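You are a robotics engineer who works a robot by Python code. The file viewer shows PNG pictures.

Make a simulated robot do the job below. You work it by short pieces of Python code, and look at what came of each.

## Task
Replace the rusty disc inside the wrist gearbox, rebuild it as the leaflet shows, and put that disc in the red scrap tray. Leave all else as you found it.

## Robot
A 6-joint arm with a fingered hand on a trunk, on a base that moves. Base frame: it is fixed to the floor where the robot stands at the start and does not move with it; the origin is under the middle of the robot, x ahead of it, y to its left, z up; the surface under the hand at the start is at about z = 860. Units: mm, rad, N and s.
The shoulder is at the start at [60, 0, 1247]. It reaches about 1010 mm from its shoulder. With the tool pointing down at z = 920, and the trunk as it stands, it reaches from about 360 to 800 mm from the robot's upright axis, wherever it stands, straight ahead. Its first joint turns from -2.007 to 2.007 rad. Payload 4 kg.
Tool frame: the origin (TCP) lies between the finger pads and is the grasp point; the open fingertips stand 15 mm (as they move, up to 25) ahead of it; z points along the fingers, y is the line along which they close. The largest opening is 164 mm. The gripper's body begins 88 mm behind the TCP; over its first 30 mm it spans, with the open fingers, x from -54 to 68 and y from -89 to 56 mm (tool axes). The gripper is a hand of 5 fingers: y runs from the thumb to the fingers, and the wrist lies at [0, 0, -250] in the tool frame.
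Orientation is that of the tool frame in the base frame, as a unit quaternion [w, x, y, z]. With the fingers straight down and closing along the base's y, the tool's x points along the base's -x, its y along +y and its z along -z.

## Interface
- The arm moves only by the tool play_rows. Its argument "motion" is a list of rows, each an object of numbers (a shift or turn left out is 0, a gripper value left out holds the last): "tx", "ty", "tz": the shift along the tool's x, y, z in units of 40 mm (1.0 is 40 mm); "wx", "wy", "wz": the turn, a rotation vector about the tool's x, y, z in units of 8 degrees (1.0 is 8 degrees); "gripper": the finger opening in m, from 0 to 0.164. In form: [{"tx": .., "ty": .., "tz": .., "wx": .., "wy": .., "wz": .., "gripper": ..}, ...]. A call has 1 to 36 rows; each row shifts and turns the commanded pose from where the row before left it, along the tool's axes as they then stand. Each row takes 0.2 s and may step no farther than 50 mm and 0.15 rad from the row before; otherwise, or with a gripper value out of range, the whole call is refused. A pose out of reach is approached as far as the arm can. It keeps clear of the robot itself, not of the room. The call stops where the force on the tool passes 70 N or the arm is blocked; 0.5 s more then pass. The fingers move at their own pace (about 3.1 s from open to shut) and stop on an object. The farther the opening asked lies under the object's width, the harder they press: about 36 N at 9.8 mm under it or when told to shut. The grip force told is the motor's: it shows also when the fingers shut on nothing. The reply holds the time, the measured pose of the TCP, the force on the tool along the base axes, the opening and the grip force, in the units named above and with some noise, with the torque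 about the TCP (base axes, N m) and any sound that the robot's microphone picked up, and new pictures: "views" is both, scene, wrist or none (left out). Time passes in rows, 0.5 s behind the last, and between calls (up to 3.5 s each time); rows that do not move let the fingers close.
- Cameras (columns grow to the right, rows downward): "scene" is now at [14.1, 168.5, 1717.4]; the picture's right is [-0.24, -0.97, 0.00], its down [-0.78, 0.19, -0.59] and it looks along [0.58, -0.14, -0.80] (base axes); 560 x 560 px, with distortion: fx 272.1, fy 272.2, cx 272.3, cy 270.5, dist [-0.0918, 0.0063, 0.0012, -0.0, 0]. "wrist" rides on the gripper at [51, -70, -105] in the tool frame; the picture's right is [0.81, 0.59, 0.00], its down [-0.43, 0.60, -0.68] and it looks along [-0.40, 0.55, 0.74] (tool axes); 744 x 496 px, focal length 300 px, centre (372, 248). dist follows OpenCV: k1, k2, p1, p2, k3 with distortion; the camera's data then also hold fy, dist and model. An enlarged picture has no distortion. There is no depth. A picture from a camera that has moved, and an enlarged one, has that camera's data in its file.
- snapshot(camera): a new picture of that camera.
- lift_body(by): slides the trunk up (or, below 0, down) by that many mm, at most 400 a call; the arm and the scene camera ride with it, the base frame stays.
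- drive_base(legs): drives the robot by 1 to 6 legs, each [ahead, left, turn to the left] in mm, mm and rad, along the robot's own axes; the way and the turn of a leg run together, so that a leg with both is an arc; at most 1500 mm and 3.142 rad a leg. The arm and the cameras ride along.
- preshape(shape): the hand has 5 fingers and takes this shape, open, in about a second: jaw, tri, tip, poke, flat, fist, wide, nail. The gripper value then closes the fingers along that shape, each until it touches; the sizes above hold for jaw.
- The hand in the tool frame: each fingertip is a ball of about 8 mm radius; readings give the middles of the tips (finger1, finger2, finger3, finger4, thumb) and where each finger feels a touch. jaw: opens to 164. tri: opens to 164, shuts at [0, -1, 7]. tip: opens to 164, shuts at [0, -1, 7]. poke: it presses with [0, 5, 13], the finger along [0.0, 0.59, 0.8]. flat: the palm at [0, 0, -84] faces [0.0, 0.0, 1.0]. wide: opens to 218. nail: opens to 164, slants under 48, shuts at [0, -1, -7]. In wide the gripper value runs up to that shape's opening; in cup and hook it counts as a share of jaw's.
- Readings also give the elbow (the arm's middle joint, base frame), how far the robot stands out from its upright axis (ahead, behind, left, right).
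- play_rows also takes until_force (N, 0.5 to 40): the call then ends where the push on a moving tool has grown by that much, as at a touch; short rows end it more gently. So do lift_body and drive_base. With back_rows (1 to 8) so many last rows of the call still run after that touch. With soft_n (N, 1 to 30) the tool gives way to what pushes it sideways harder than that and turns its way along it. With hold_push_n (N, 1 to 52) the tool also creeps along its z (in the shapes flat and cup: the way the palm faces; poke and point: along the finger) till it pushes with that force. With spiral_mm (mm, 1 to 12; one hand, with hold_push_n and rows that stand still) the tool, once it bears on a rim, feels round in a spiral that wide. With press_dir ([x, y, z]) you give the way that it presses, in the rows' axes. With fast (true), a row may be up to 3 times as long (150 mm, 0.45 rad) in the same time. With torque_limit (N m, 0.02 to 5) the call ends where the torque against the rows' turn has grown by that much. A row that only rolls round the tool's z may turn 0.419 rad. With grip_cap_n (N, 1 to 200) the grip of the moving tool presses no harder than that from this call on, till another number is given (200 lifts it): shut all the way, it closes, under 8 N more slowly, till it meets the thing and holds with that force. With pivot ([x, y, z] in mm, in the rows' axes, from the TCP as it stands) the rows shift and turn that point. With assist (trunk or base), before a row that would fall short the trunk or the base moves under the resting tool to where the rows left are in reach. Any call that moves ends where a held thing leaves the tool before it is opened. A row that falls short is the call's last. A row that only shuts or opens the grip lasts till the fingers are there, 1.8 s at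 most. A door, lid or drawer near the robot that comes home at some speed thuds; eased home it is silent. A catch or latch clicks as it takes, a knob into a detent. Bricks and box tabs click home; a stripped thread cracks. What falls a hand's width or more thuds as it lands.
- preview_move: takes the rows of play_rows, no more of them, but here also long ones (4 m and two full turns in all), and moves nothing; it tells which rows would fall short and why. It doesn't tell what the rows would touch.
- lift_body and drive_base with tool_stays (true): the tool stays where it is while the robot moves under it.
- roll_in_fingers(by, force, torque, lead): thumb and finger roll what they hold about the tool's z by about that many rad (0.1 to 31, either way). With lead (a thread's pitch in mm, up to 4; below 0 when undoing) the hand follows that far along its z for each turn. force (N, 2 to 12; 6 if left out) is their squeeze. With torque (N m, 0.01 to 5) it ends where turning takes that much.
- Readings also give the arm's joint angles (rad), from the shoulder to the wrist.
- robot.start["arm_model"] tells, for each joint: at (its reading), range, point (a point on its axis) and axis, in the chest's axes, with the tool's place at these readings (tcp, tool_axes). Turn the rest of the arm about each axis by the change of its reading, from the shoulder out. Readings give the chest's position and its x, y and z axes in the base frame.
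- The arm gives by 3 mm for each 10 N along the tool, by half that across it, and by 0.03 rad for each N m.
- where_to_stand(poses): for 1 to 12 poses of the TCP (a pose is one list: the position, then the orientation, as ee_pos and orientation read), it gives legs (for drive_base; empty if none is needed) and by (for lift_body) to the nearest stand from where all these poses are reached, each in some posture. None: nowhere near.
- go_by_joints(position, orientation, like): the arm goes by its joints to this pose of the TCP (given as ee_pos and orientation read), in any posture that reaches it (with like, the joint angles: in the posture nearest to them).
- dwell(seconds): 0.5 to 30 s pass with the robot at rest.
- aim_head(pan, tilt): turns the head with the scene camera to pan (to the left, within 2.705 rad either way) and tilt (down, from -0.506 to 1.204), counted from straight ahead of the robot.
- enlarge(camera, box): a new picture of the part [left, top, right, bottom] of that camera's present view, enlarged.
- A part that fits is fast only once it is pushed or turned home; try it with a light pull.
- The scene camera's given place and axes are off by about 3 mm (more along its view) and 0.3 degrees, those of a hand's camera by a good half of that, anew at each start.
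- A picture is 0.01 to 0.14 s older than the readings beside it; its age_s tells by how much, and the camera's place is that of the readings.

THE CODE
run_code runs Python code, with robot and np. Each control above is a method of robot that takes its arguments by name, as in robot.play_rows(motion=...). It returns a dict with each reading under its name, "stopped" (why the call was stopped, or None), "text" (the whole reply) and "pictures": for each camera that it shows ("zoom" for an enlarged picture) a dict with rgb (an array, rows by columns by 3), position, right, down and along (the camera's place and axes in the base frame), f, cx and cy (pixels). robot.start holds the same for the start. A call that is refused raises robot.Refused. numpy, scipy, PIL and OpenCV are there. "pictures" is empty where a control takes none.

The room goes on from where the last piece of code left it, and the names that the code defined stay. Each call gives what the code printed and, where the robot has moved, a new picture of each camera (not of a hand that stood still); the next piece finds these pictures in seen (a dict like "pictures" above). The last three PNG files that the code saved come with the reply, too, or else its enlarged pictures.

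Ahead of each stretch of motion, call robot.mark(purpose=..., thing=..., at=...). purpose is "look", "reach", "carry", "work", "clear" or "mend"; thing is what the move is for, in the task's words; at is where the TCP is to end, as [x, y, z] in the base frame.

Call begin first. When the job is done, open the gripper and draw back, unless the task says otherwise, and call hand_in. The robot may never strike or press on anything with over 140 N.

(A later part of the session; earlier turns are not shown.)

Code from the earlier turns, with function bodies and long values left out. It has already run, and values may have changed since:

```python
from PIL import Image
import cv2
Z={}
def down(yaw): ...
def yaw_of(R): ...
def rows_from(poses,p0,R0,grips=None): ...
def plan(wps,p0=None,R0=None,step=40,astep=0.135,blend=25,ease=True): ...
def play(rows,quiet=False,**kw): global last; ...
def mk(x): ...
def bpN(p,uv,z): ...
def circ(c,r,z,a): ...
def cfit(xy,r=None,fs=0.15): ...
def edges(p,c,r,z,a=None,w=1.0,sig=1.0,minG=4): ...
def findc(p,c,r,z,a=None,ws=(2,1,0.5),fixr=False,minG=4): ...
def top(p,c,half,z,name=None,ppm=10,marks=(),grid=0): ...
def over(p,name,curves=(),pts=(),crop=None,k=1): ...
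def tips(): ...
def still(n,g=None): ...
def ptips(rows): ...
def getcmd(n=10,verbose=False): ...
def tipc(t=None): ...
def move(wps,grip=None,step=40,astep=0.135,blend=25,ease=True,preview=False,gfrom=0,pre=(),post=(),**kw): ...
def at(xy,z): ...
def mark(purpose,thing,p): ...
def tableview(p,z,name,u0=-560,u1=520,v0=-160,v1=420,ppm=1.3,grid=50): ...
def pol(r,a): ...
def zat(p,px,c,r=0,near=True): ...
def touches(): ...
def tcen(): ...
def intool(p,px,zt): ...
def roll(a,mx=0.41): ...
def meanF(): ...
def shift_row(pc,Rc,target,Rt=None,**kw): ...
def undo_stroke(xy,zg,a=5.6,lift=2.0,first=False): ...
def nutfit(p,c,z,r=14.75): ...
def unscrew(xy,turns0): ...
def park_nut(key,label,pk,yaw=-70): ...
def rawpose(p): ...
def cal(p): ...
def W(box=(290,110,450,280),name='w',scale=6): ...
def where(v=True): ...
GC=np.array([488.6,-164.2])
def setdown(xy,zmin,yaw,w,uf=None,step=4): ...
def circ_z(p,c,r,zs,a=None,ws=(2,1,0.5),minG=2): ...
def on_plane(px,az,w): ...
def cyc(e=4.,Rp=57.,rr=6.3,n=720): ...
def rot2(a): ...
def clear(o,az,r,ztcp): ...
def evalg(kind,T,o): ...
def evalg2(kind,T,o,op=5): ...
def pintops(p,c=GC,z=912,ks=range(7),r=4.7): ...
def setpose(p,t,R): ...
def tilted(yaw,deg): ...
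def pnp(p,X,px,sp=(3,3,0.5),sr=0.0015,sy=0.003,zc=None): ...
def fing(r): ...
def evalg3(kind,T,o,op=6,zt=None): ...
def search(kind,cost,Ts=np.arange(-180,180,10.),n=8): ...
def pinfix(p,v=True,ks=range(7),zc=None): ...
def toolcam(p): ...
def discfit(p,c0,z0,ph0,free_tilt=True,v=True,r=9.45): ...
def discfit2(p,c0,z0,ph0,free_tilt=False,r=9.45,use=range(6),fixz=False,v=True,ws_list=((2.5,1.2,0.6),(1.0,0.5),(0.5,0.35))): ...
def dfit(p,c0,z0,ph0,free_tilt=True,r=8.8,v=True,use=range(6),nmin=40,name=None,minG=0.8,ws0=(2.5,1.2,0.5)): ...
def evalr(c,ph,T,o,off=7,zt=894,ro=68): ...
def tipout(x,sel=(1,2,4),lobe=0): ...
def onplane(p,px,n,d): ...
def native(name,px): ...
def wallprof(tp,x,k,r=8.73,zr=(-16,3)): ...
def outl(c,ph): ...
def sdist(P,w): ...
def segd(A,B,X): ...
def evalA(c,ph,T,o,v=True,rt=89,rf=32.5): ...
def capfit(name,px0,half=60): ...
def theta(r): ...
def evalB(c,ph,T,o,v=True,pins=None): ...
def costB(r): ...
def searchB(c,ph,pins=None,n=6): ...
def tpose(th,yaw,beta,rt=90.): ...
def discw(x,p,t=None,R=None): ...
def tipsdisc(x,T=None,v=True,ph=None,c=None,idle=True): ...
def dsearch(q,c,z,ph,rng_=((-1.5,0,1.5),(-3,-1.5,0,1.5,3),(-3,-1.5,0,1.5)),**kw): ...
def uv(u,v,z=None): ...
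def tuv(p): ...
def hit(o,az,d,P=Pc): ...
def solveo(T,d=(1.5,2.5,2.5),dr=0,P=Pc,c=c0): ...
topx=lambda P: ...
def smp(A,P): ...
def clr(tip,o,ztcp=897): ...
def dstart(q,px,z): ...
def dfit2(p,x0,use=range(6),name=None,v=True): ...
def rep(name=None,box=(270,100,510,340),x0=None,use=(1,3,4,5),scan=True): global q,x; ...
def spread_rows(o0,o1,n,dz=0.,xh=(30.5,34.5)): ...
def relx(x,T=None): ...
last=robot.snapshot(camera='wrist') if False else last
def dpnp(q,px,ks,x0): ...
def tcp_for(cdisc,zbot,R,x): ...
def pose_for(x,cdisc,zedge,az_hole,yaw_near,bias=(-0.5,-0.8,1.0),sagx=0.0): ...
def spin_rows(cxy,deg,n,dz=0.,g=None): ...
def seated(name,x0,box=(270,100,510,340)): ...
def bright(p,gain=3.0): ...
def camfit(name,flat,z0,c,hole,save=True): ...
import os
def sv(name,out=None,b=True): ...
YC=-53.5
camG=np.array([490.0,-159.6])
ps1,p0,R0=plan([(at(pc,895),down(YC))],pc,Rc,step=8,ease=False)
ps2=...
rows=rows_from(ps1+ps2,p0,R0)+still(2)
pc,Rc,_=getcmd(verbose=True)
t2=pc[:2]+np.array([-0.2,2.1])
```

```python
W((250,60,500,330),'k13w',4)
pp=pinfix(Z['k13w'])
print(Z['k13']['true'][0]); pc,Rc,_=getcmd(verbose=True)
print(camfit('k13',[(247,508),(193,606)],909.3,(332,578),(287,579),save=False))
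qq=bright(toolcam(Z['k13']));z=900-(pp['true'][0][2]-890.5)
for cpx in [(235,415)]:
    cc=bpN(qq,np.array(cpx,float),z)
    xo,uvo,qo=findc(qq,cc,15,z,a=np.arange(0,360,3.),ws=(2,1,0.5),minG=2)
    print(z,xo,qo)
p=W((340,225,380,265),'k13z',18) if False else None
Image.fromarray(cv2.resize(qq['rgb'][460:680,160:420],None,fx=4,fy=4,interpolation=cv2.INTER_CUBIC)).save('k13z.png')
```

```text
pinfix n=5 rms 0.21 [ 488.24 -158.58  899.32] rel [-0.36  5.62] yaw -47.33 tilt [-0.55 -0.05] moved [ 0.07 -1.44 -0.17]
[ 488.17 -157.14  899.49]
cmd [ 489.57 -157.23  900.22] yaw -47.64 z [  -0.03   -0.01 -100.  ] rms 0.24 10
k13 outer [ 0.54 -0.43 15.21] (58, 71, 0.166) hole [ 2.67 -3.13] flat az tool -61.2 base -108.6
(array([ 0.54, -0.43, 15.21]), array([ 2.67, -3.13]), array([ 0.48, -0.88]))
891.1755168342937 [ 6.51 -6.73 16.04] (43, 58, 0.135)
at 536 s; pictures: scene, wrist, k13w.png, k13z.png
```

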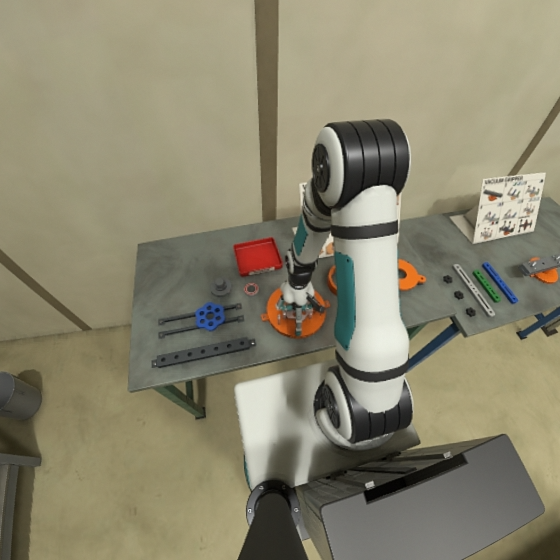

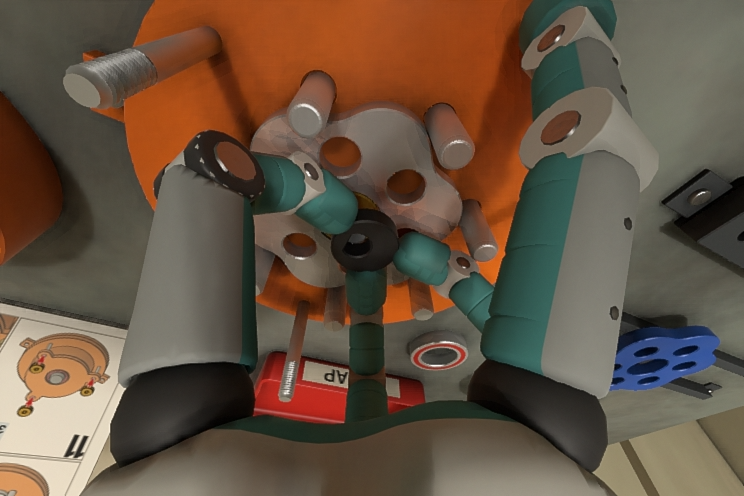

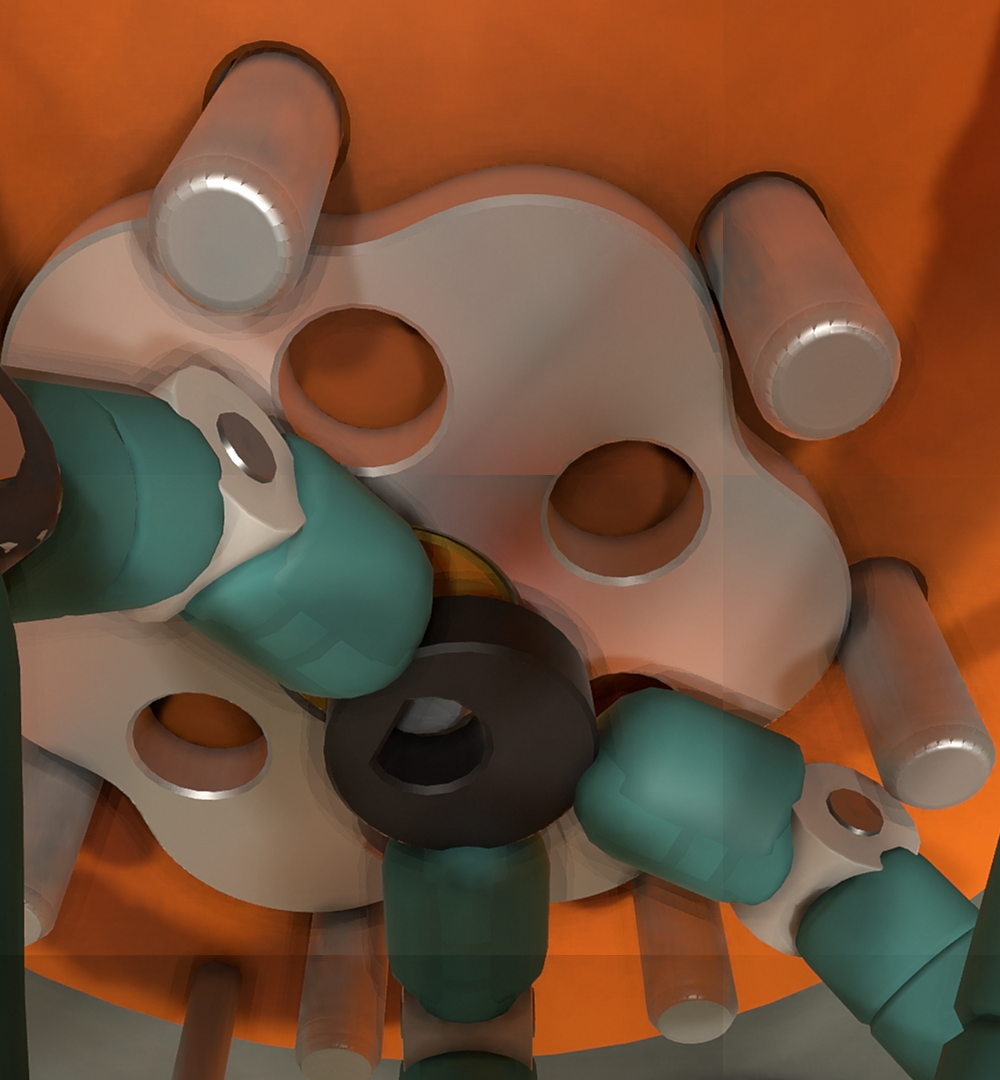

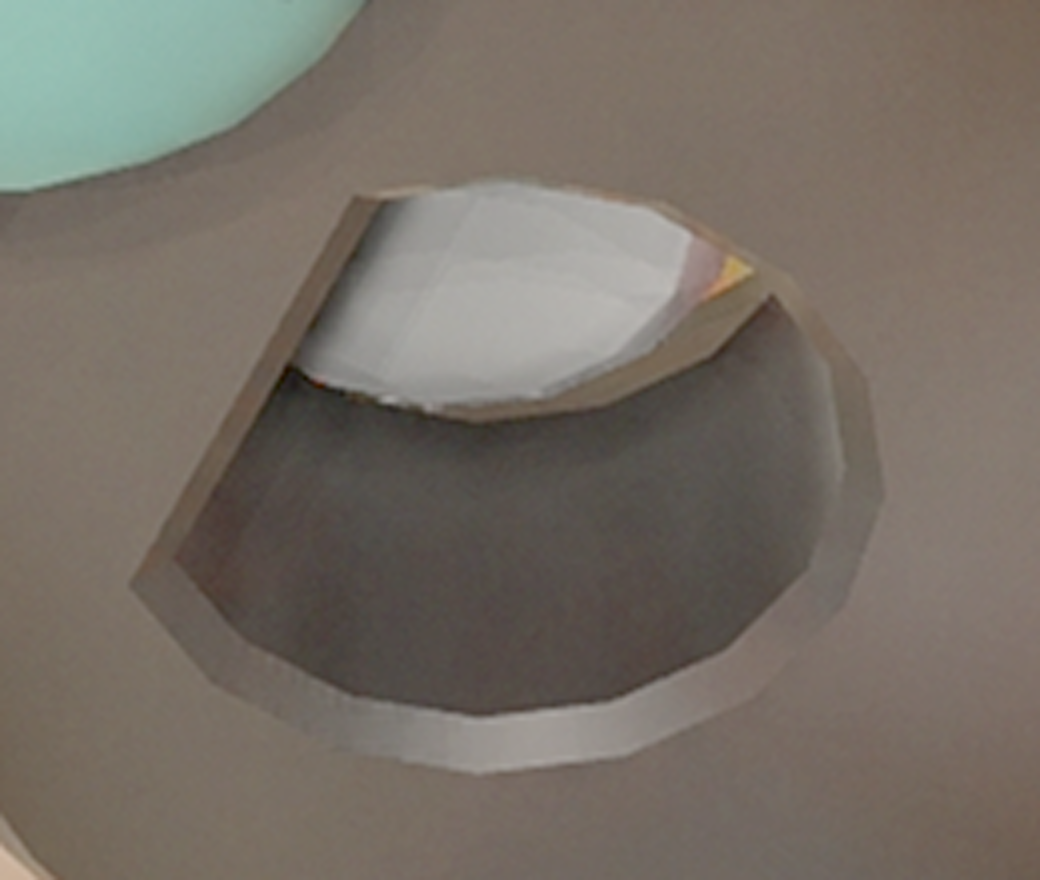

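```python
t2=pc[:2]+np.array([1.0,-1.7])
move([(at(t2,900.6),down(-47.6))],step=1.2,post=still(1))
print(last['ee_pos'])
qq=bright(toolcam(W((310,150,430,300),'k14',6)))
Image.fromarray(cv2.resize(qq['rgb'][460:680,160:420],None,fx=4,fy=4,interpolation=cv2.INTER_CUBIC)).save('k14z.png')
W((250,60,500,330),'k14w',4)
pp=pinfix(Z['k14w']);os.utime('k14z.png')
```

```text
{'stopped': None, 'time_s': 536.5, 'ee_pos': [490.9, -158.1, 901.5], 'force': [0.2, 1.0, 0.3], 'moment': [-0.02, -0.03, 0.03], 'grip_width': 27.1, 'finger_force': 7.0, 'joint angles': [0.033, 0.55, 0.0, 2.302, -0.005, 0.293, -1.103]} yaw -47.3 zaxis [  -0.8   -0.3 -100. ]
   > touch: [-, [7.8, 11.3, -8.3], [-9.6, 11.1, -8.2], -, [-1.1, -16.3, -7.9]]
   > joints allow a turn about the tool's z of: [4.014, -1.92]
   > stops so far: 2, the hardest at 105 N
[490.9, -158.1, 901.5]
pinfix n=5 rms 0.21 [ 489.02 -159.23  899.79] rel [0.42 4.97] yaw -47.33 tilt [-0.68 -0.2 ] moved [-0.7   0.04 -0.58]
at 537 s; pictures: scene, wrist, k14.png, k14w.png, k14z.png
```

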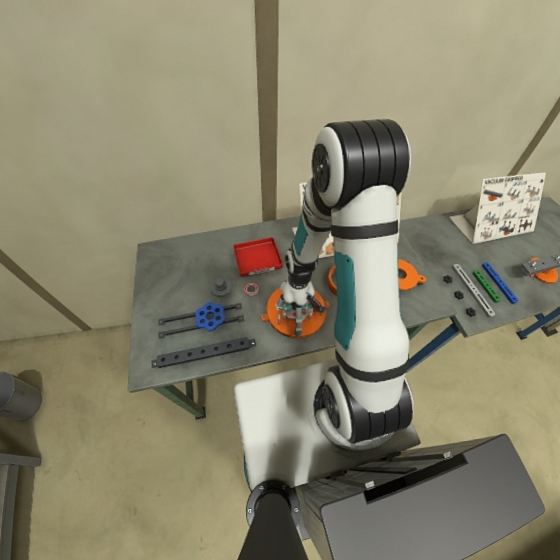

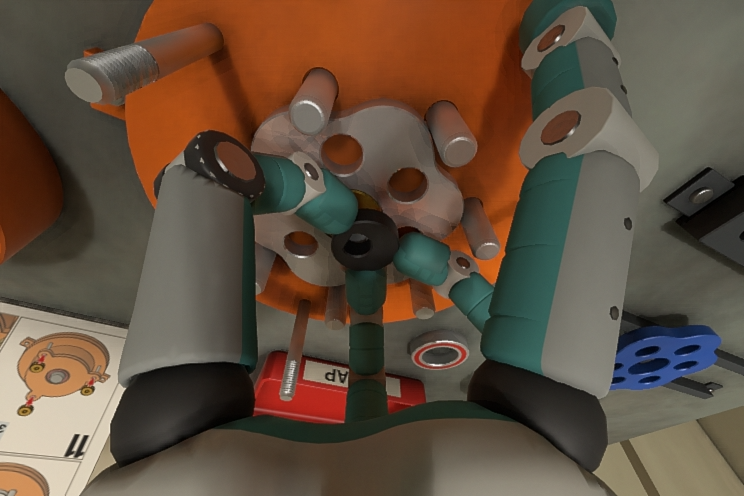

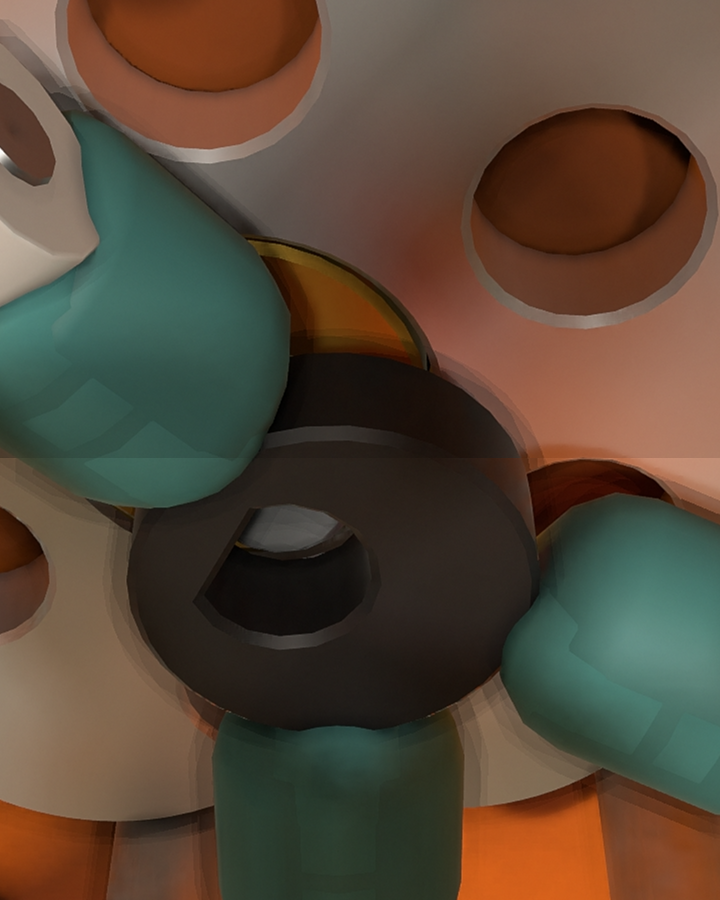

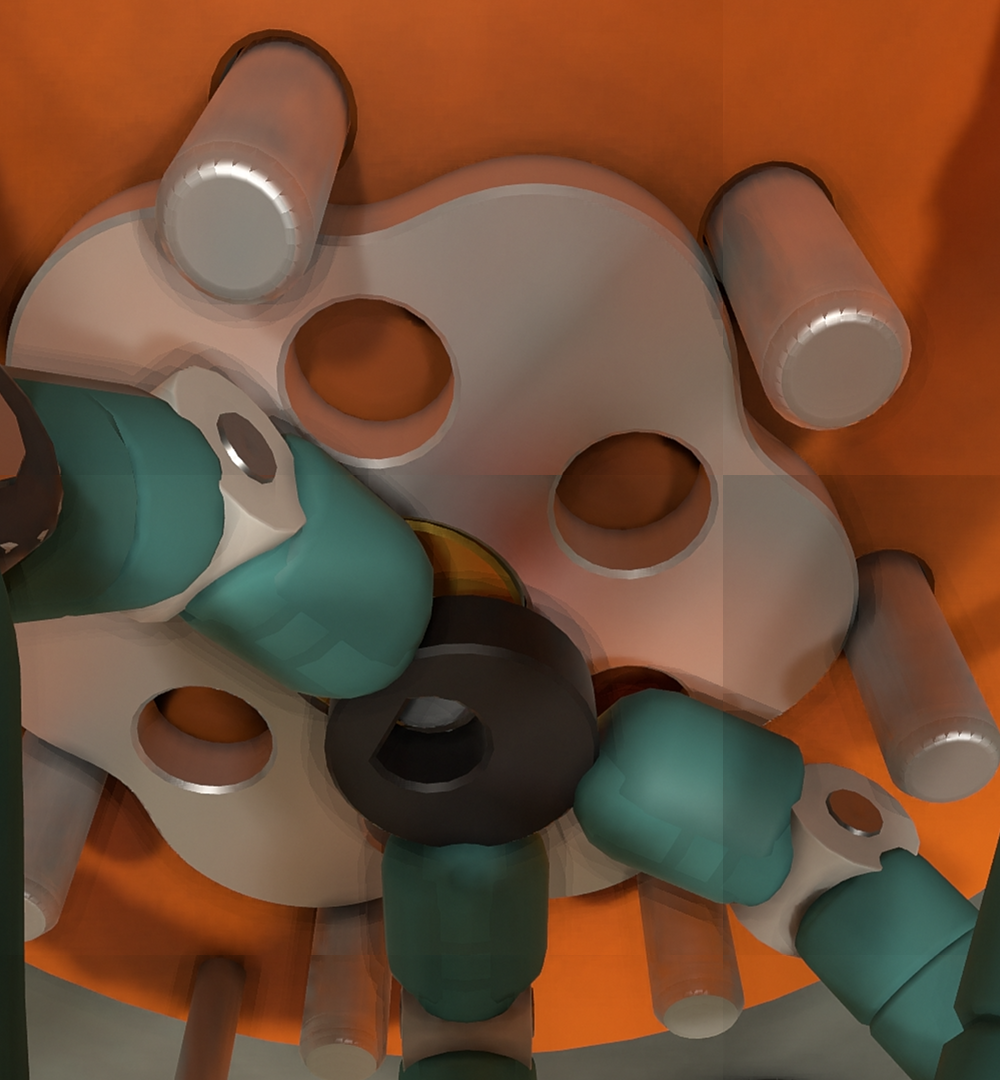

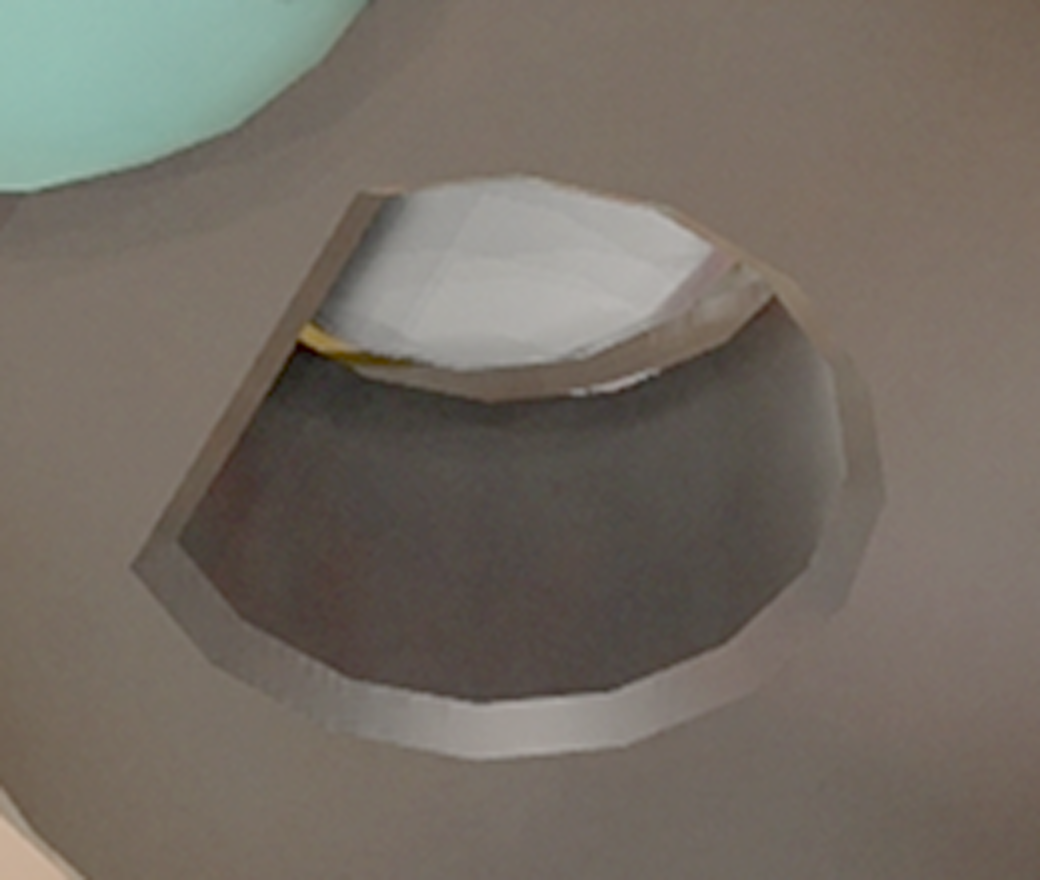

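```python
pc,Rc,_=getcmd()
t2=pc[:2]+np.array([0.0,-0.6])
move([(at(t2,898),down(-47.6)),(at(t2,889.5),down(-47.6))],step=2.5,blend=0,until_force=3)
print(touches())
W((250,60,500,330),'k15w',4)
pp=pinfix(Z['k15w'])
W((310,150,430,300),'k15',6);sv('k15')
```

```text
{'stopped': "stopped in row 6: the force on the tool changed by as much as was asked; the commanded pose now lies on the row's line, as far along as the tool got", 'time_s': 538.3, 'ee_pos': [490.8, -159.1, 893.1], 'force': [-0.4, 0.7, 1.6], 'moment': [0.02, 0.03, -0.03], 'grip_width': 26.3, 'finger_force': 6.7, 'joint angles': [0.035, 0.572, 0.0, 2.293, -0.007, 0.281, -1.103]} yaw -47.4 zaxis [  -0.8    0.1 -100. ]
   > touch: [[89.4, -29.0, 11.3], [9.0, 10.8, -8.0], [-10.0, 10.8, -8.5], [-95.1, -30.8, 10.0], [-1.0, -15.8, -8.2]]
   > joints allow a turn about the tool's z of: [4.014, -1.92]
   > stops so far: 2, the hardest at 105 N
   > stopped in row 6: the force on the tool changed by as much as was asked; the commanded pose now lies on the row's line, as far along as the tool got
[[89.4, -29.0, 11.3], [9.0, 10.8, -8.0], [-10.0, 10.8, -8.5], [-95.1, -30.8, 10.0], [-1.0, -15.8, -8.2]]
pinfix n=3 rms 0.18 [ 489.43 -160.51  892.44] rel [0.83 3.69] yaw -47.39 tilt [-0.67 -0.11] moved [-0.28 -1.88 -1.23]
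at 538 s; pictures: scene, wrist, k15w.png, k15.png, k15_v.png
```

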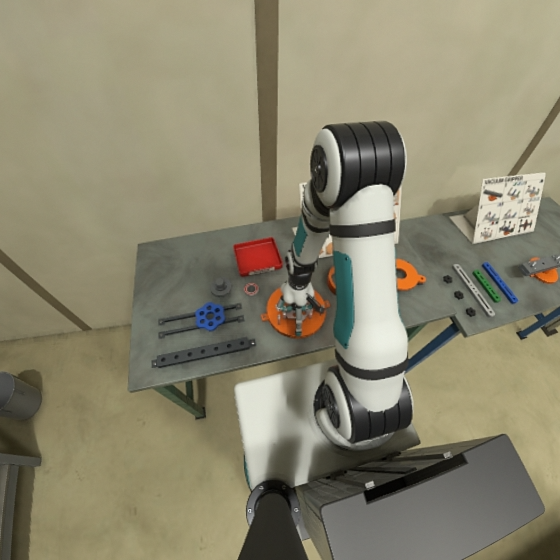

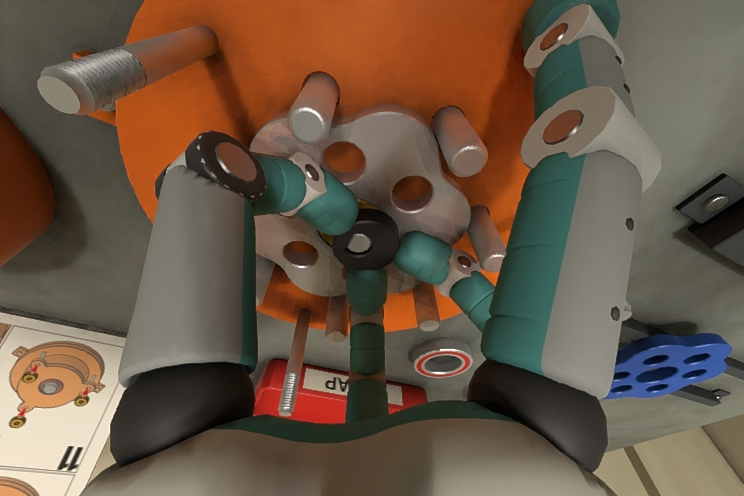

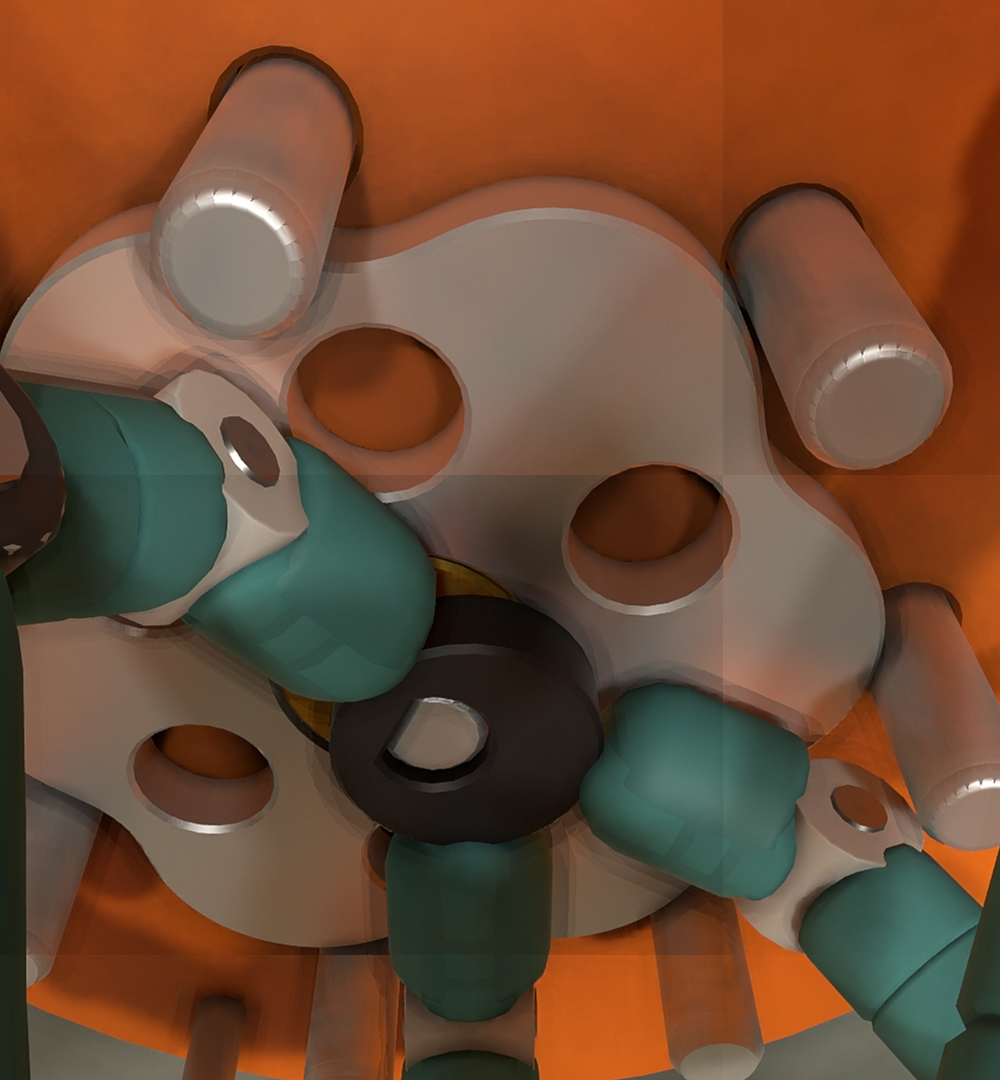

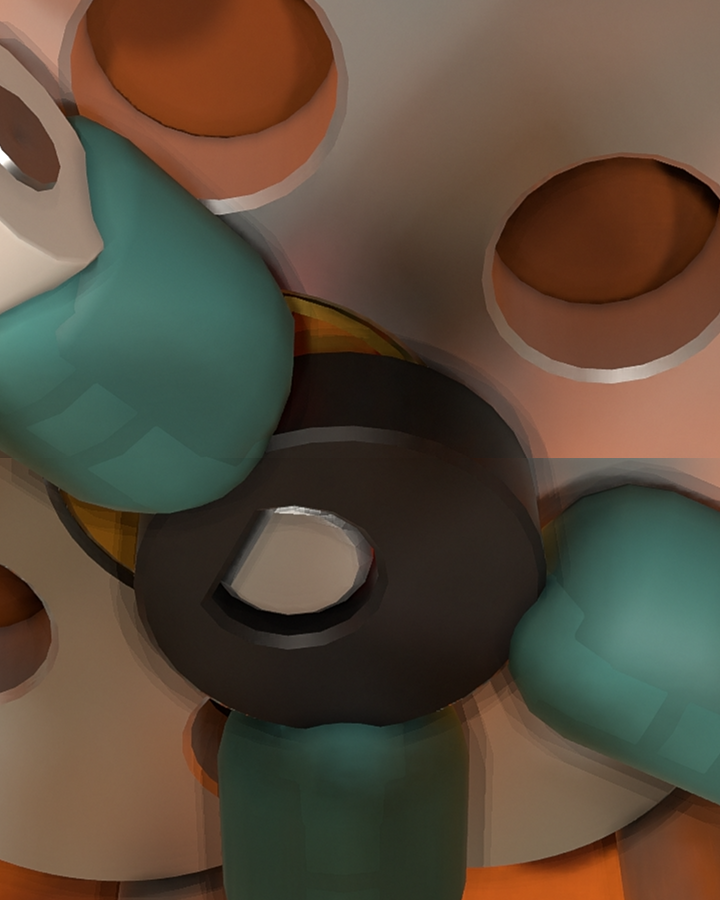

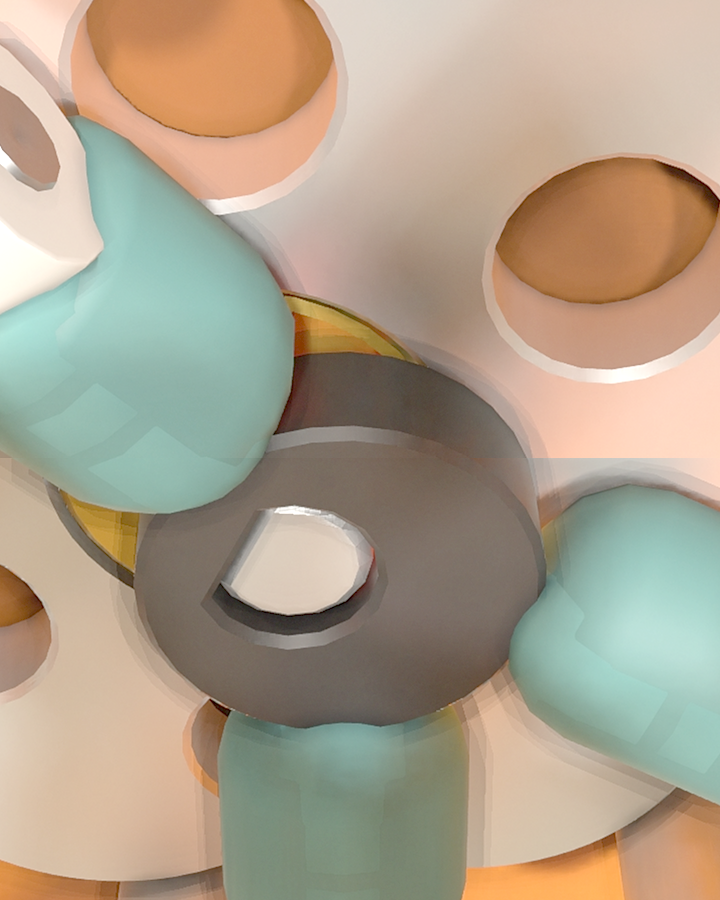

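```python
pc,Rc,_=getcmd(verbose=True)
mark('work','black cam',at(pc,890.8))
move([(at(pc,890.8),Rc)],step=2,until_force=8,post=[])
print(touches())
W((310,150,430,300),'k16',6);sv('k16');sv('k3')
for n in ['db0','db1','db2','db3','db4','db5','db6','db7','db8','db9','db10','db11','db12','b3']:
    p=Z[n]
    if 'true' in p: print(n,p['true'][0],p['true'][0][:2]-GC,round(yaw_of(p['true'][1]),1),p['rgb'].shape,p.get('t'))
```

```text
cmd [ 490.5  -159.64  892.32] yaw -47.65 z [  -0.05   -0.06 -100.  ] rms 0.26 10
{'stopped': None, 'time_s': 539.0, 'ee_pos': [490.9, -159.4, 892.6], 'force': [-1.8, 2.2, 2.6], 'moment': [-0.03, 0.05, 0.0], 'grip_width': 26.9, 'finger_force': 7.0, 'joint angles': [0.035, 0.576, 0.0, 2.29, -0.009, 0.281, -1.101]} yaw -47.4 zaxis [  -0.9   -0.  -100. ]
   > touch: [[90.6, -29.2, 11.1], [8.6, 10.9, -7.4], [-7.8, 11.1, -8.1], [-95.0, -30.8, 9.7], [0.3, -14.9, -8.3]]
   > joints allow a turn about the tool's z of: [4.014, -1.92]
   > stops so far: 2, the hardest at 105 N
[[90.6, -29.2, 11.1], [8.6, 10.9, -7.4], [-7.8, 11.1, -8.1], [-95.0, -30.8, 9.7], [0.3, -14.9, -8.3]]
db0 [ 488.01 -154.13  976.56] [-0.59 10.07] 9.0 (1250, 1350, 3) 305.4
db1 [ 488.46 -155.57  932.97] [-0.14  8.63] 9.0 (1120, 1240, 3) 307.2
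db2 [ 489.85 -154.93  902.97] [1.25 9.27] 8.9 (1240, 1440, 3) 310.1
db3 [ 488.57 -155.72  904.84] [-0.03  8.48] 8.8 (1240, 1440, 3) 313.5
db4 [ 488.42 -156.33  909.11] [-0.18  7.87] 8.9 (1240, 1440, 3) 315.1
db5 [ 482.75 -162.31  974.91] [-5.85  1.89] 29.9 (1000, 1080, 3) 321.3
db6 [ 481.83 -162.57  930.87] [-6.77  1.63] 55.2 (1120, 1240, 3) 322.9
db7 [ 481.51 -162.73  902.29] [-7.09  1.47] 55.3 (1240, 1440, 3) 324.8
db8 [ 481.69 -162.74  902.36] [-6.91  1.46] 55.3 (1240, 1440, 3) 327.6
db9 [ 482.62 -161.29  905.99] [-5.98  2.91] 55.3 (1240, 1440, 3) 328.9
db10 [ 480.84 -162.73  901.15] [-7.76  1.47] 55.2 (1240, 1440, 3) 334.4
db11 [ 482.05 -161.32  906.64] [-6.55  2.88] 55.2 (1240, 1440, 3) 335.9
db12 [ 482.48 -162.06  932.48] [-6.12  2.14] 55.3 (1240, 1440, 3) 337.6
b3 [617.37  96.91 884.05] [128.77 261.11] 80.7 (810, 960, 3) 345.9
at 539 s; pictures: scene, wrist, k16.png, k16_v.png, k3_v.png
```

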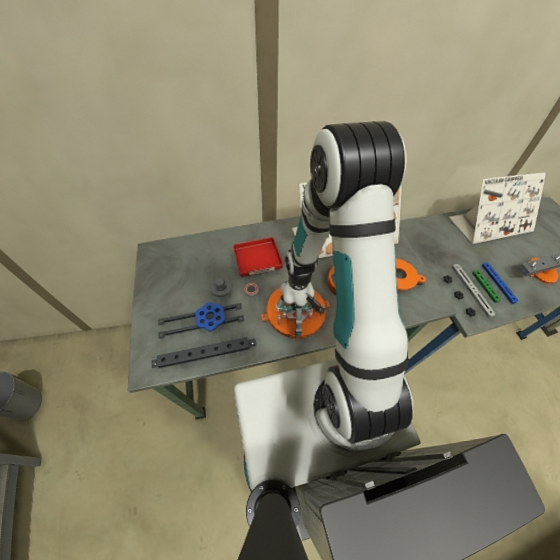

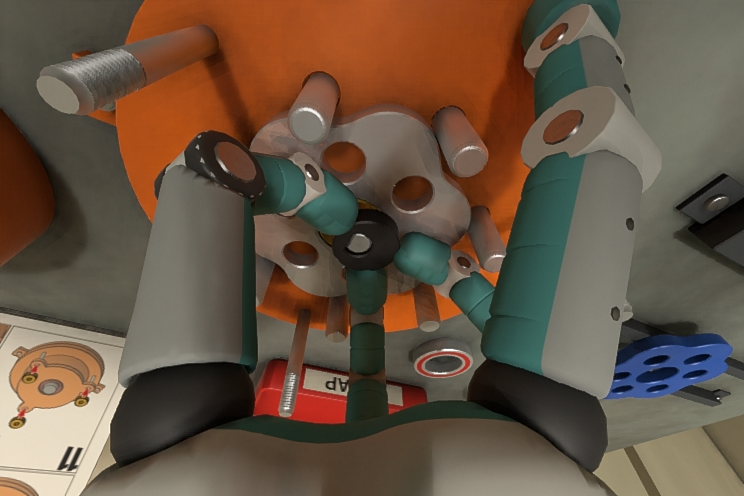

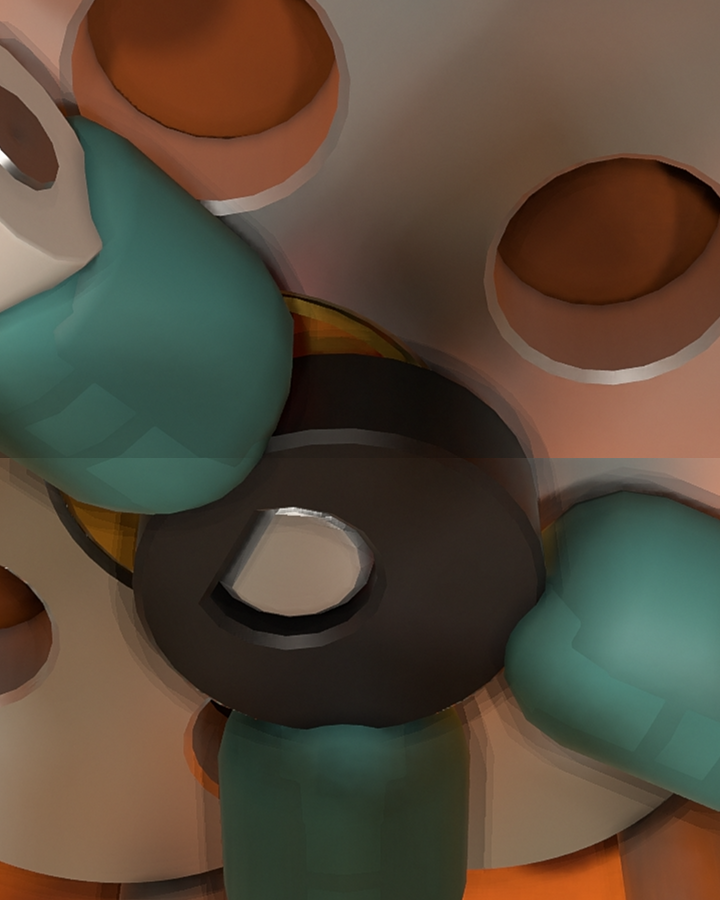

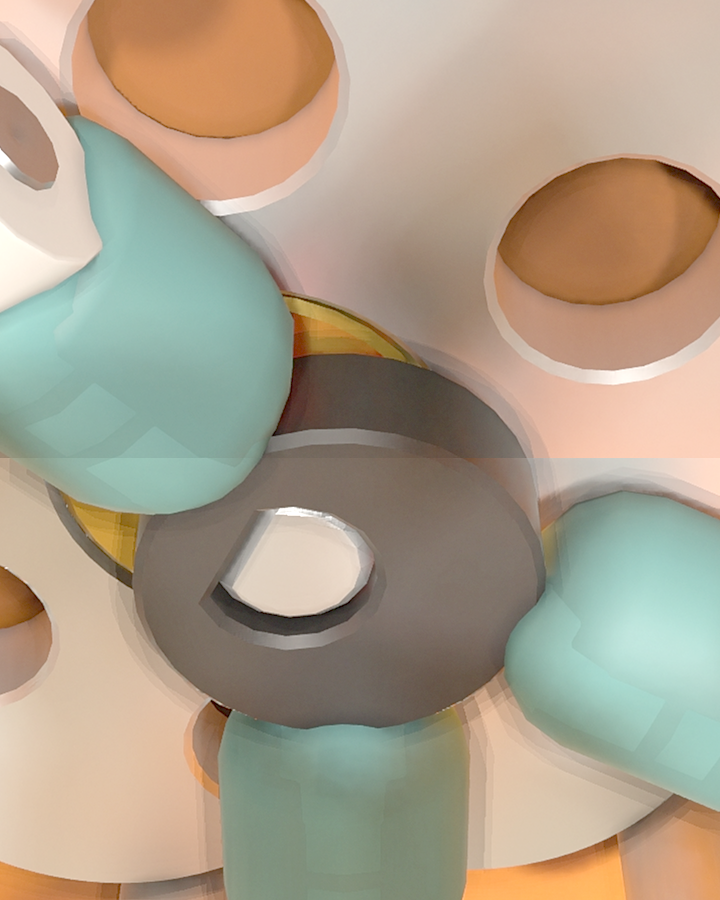

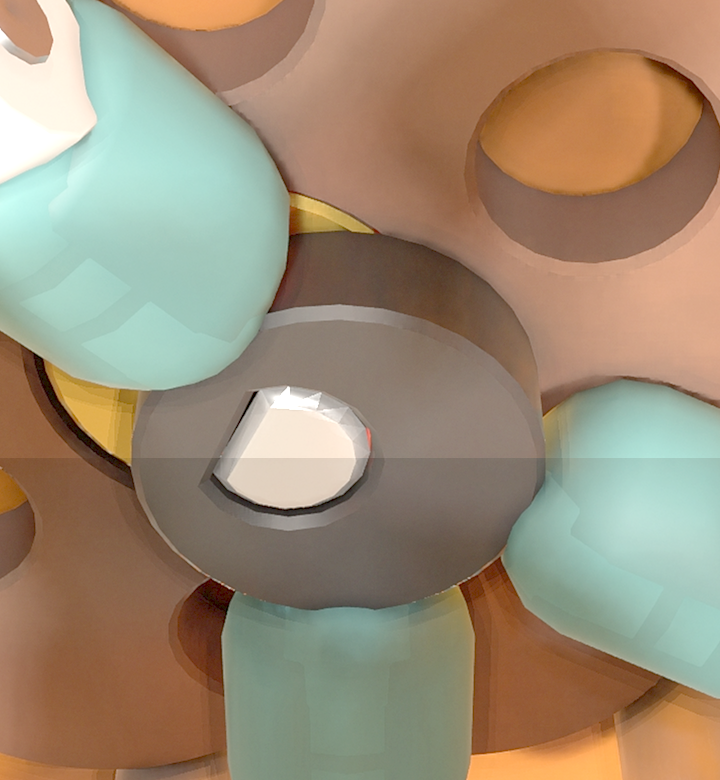

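```python
mark('clear','black cam',at(pc,975))
play(still(3,42))
print(touches())
W((310,150,430,300),'k17',6);sv('k17')
sv('db7',b=False);sv('db11',b=False)
```

```text
{'stopped': None, 'time_s': 541.3, 'ee_pos': [492.4, -159.8, 893.0], 'force': [-0.1, -0.2, 1.6], 'moment': [0.0, 0.01, -0.04], 'grip_width': 40.6, 'finger_force': 0.1, 'joint angles': [0.035, 0.578, 0.0, 2.292, -0.007, 0.278, -1.105]} yaw -47.3 zaxis [  -0.7   -0.1 -100. ]
   > mean force: [-0.53, 0.4, 1.19]
   > touch: [-, -, [-10.5, 21.0, -0.5], -, [-0.6, -27.5, -0.7]]
   > joints allow a turn about the tool's z of: [4.014, -1.92]
   > stops so far: 2, the hardest at 105 N
[None, None, [-10.5, 21.0, -0.5], None, [-0.6, -27.5, -0.7]]
at 541 s; pictures: scene, wrist, k17_v.png, db7_v.png, db11_v.png
```

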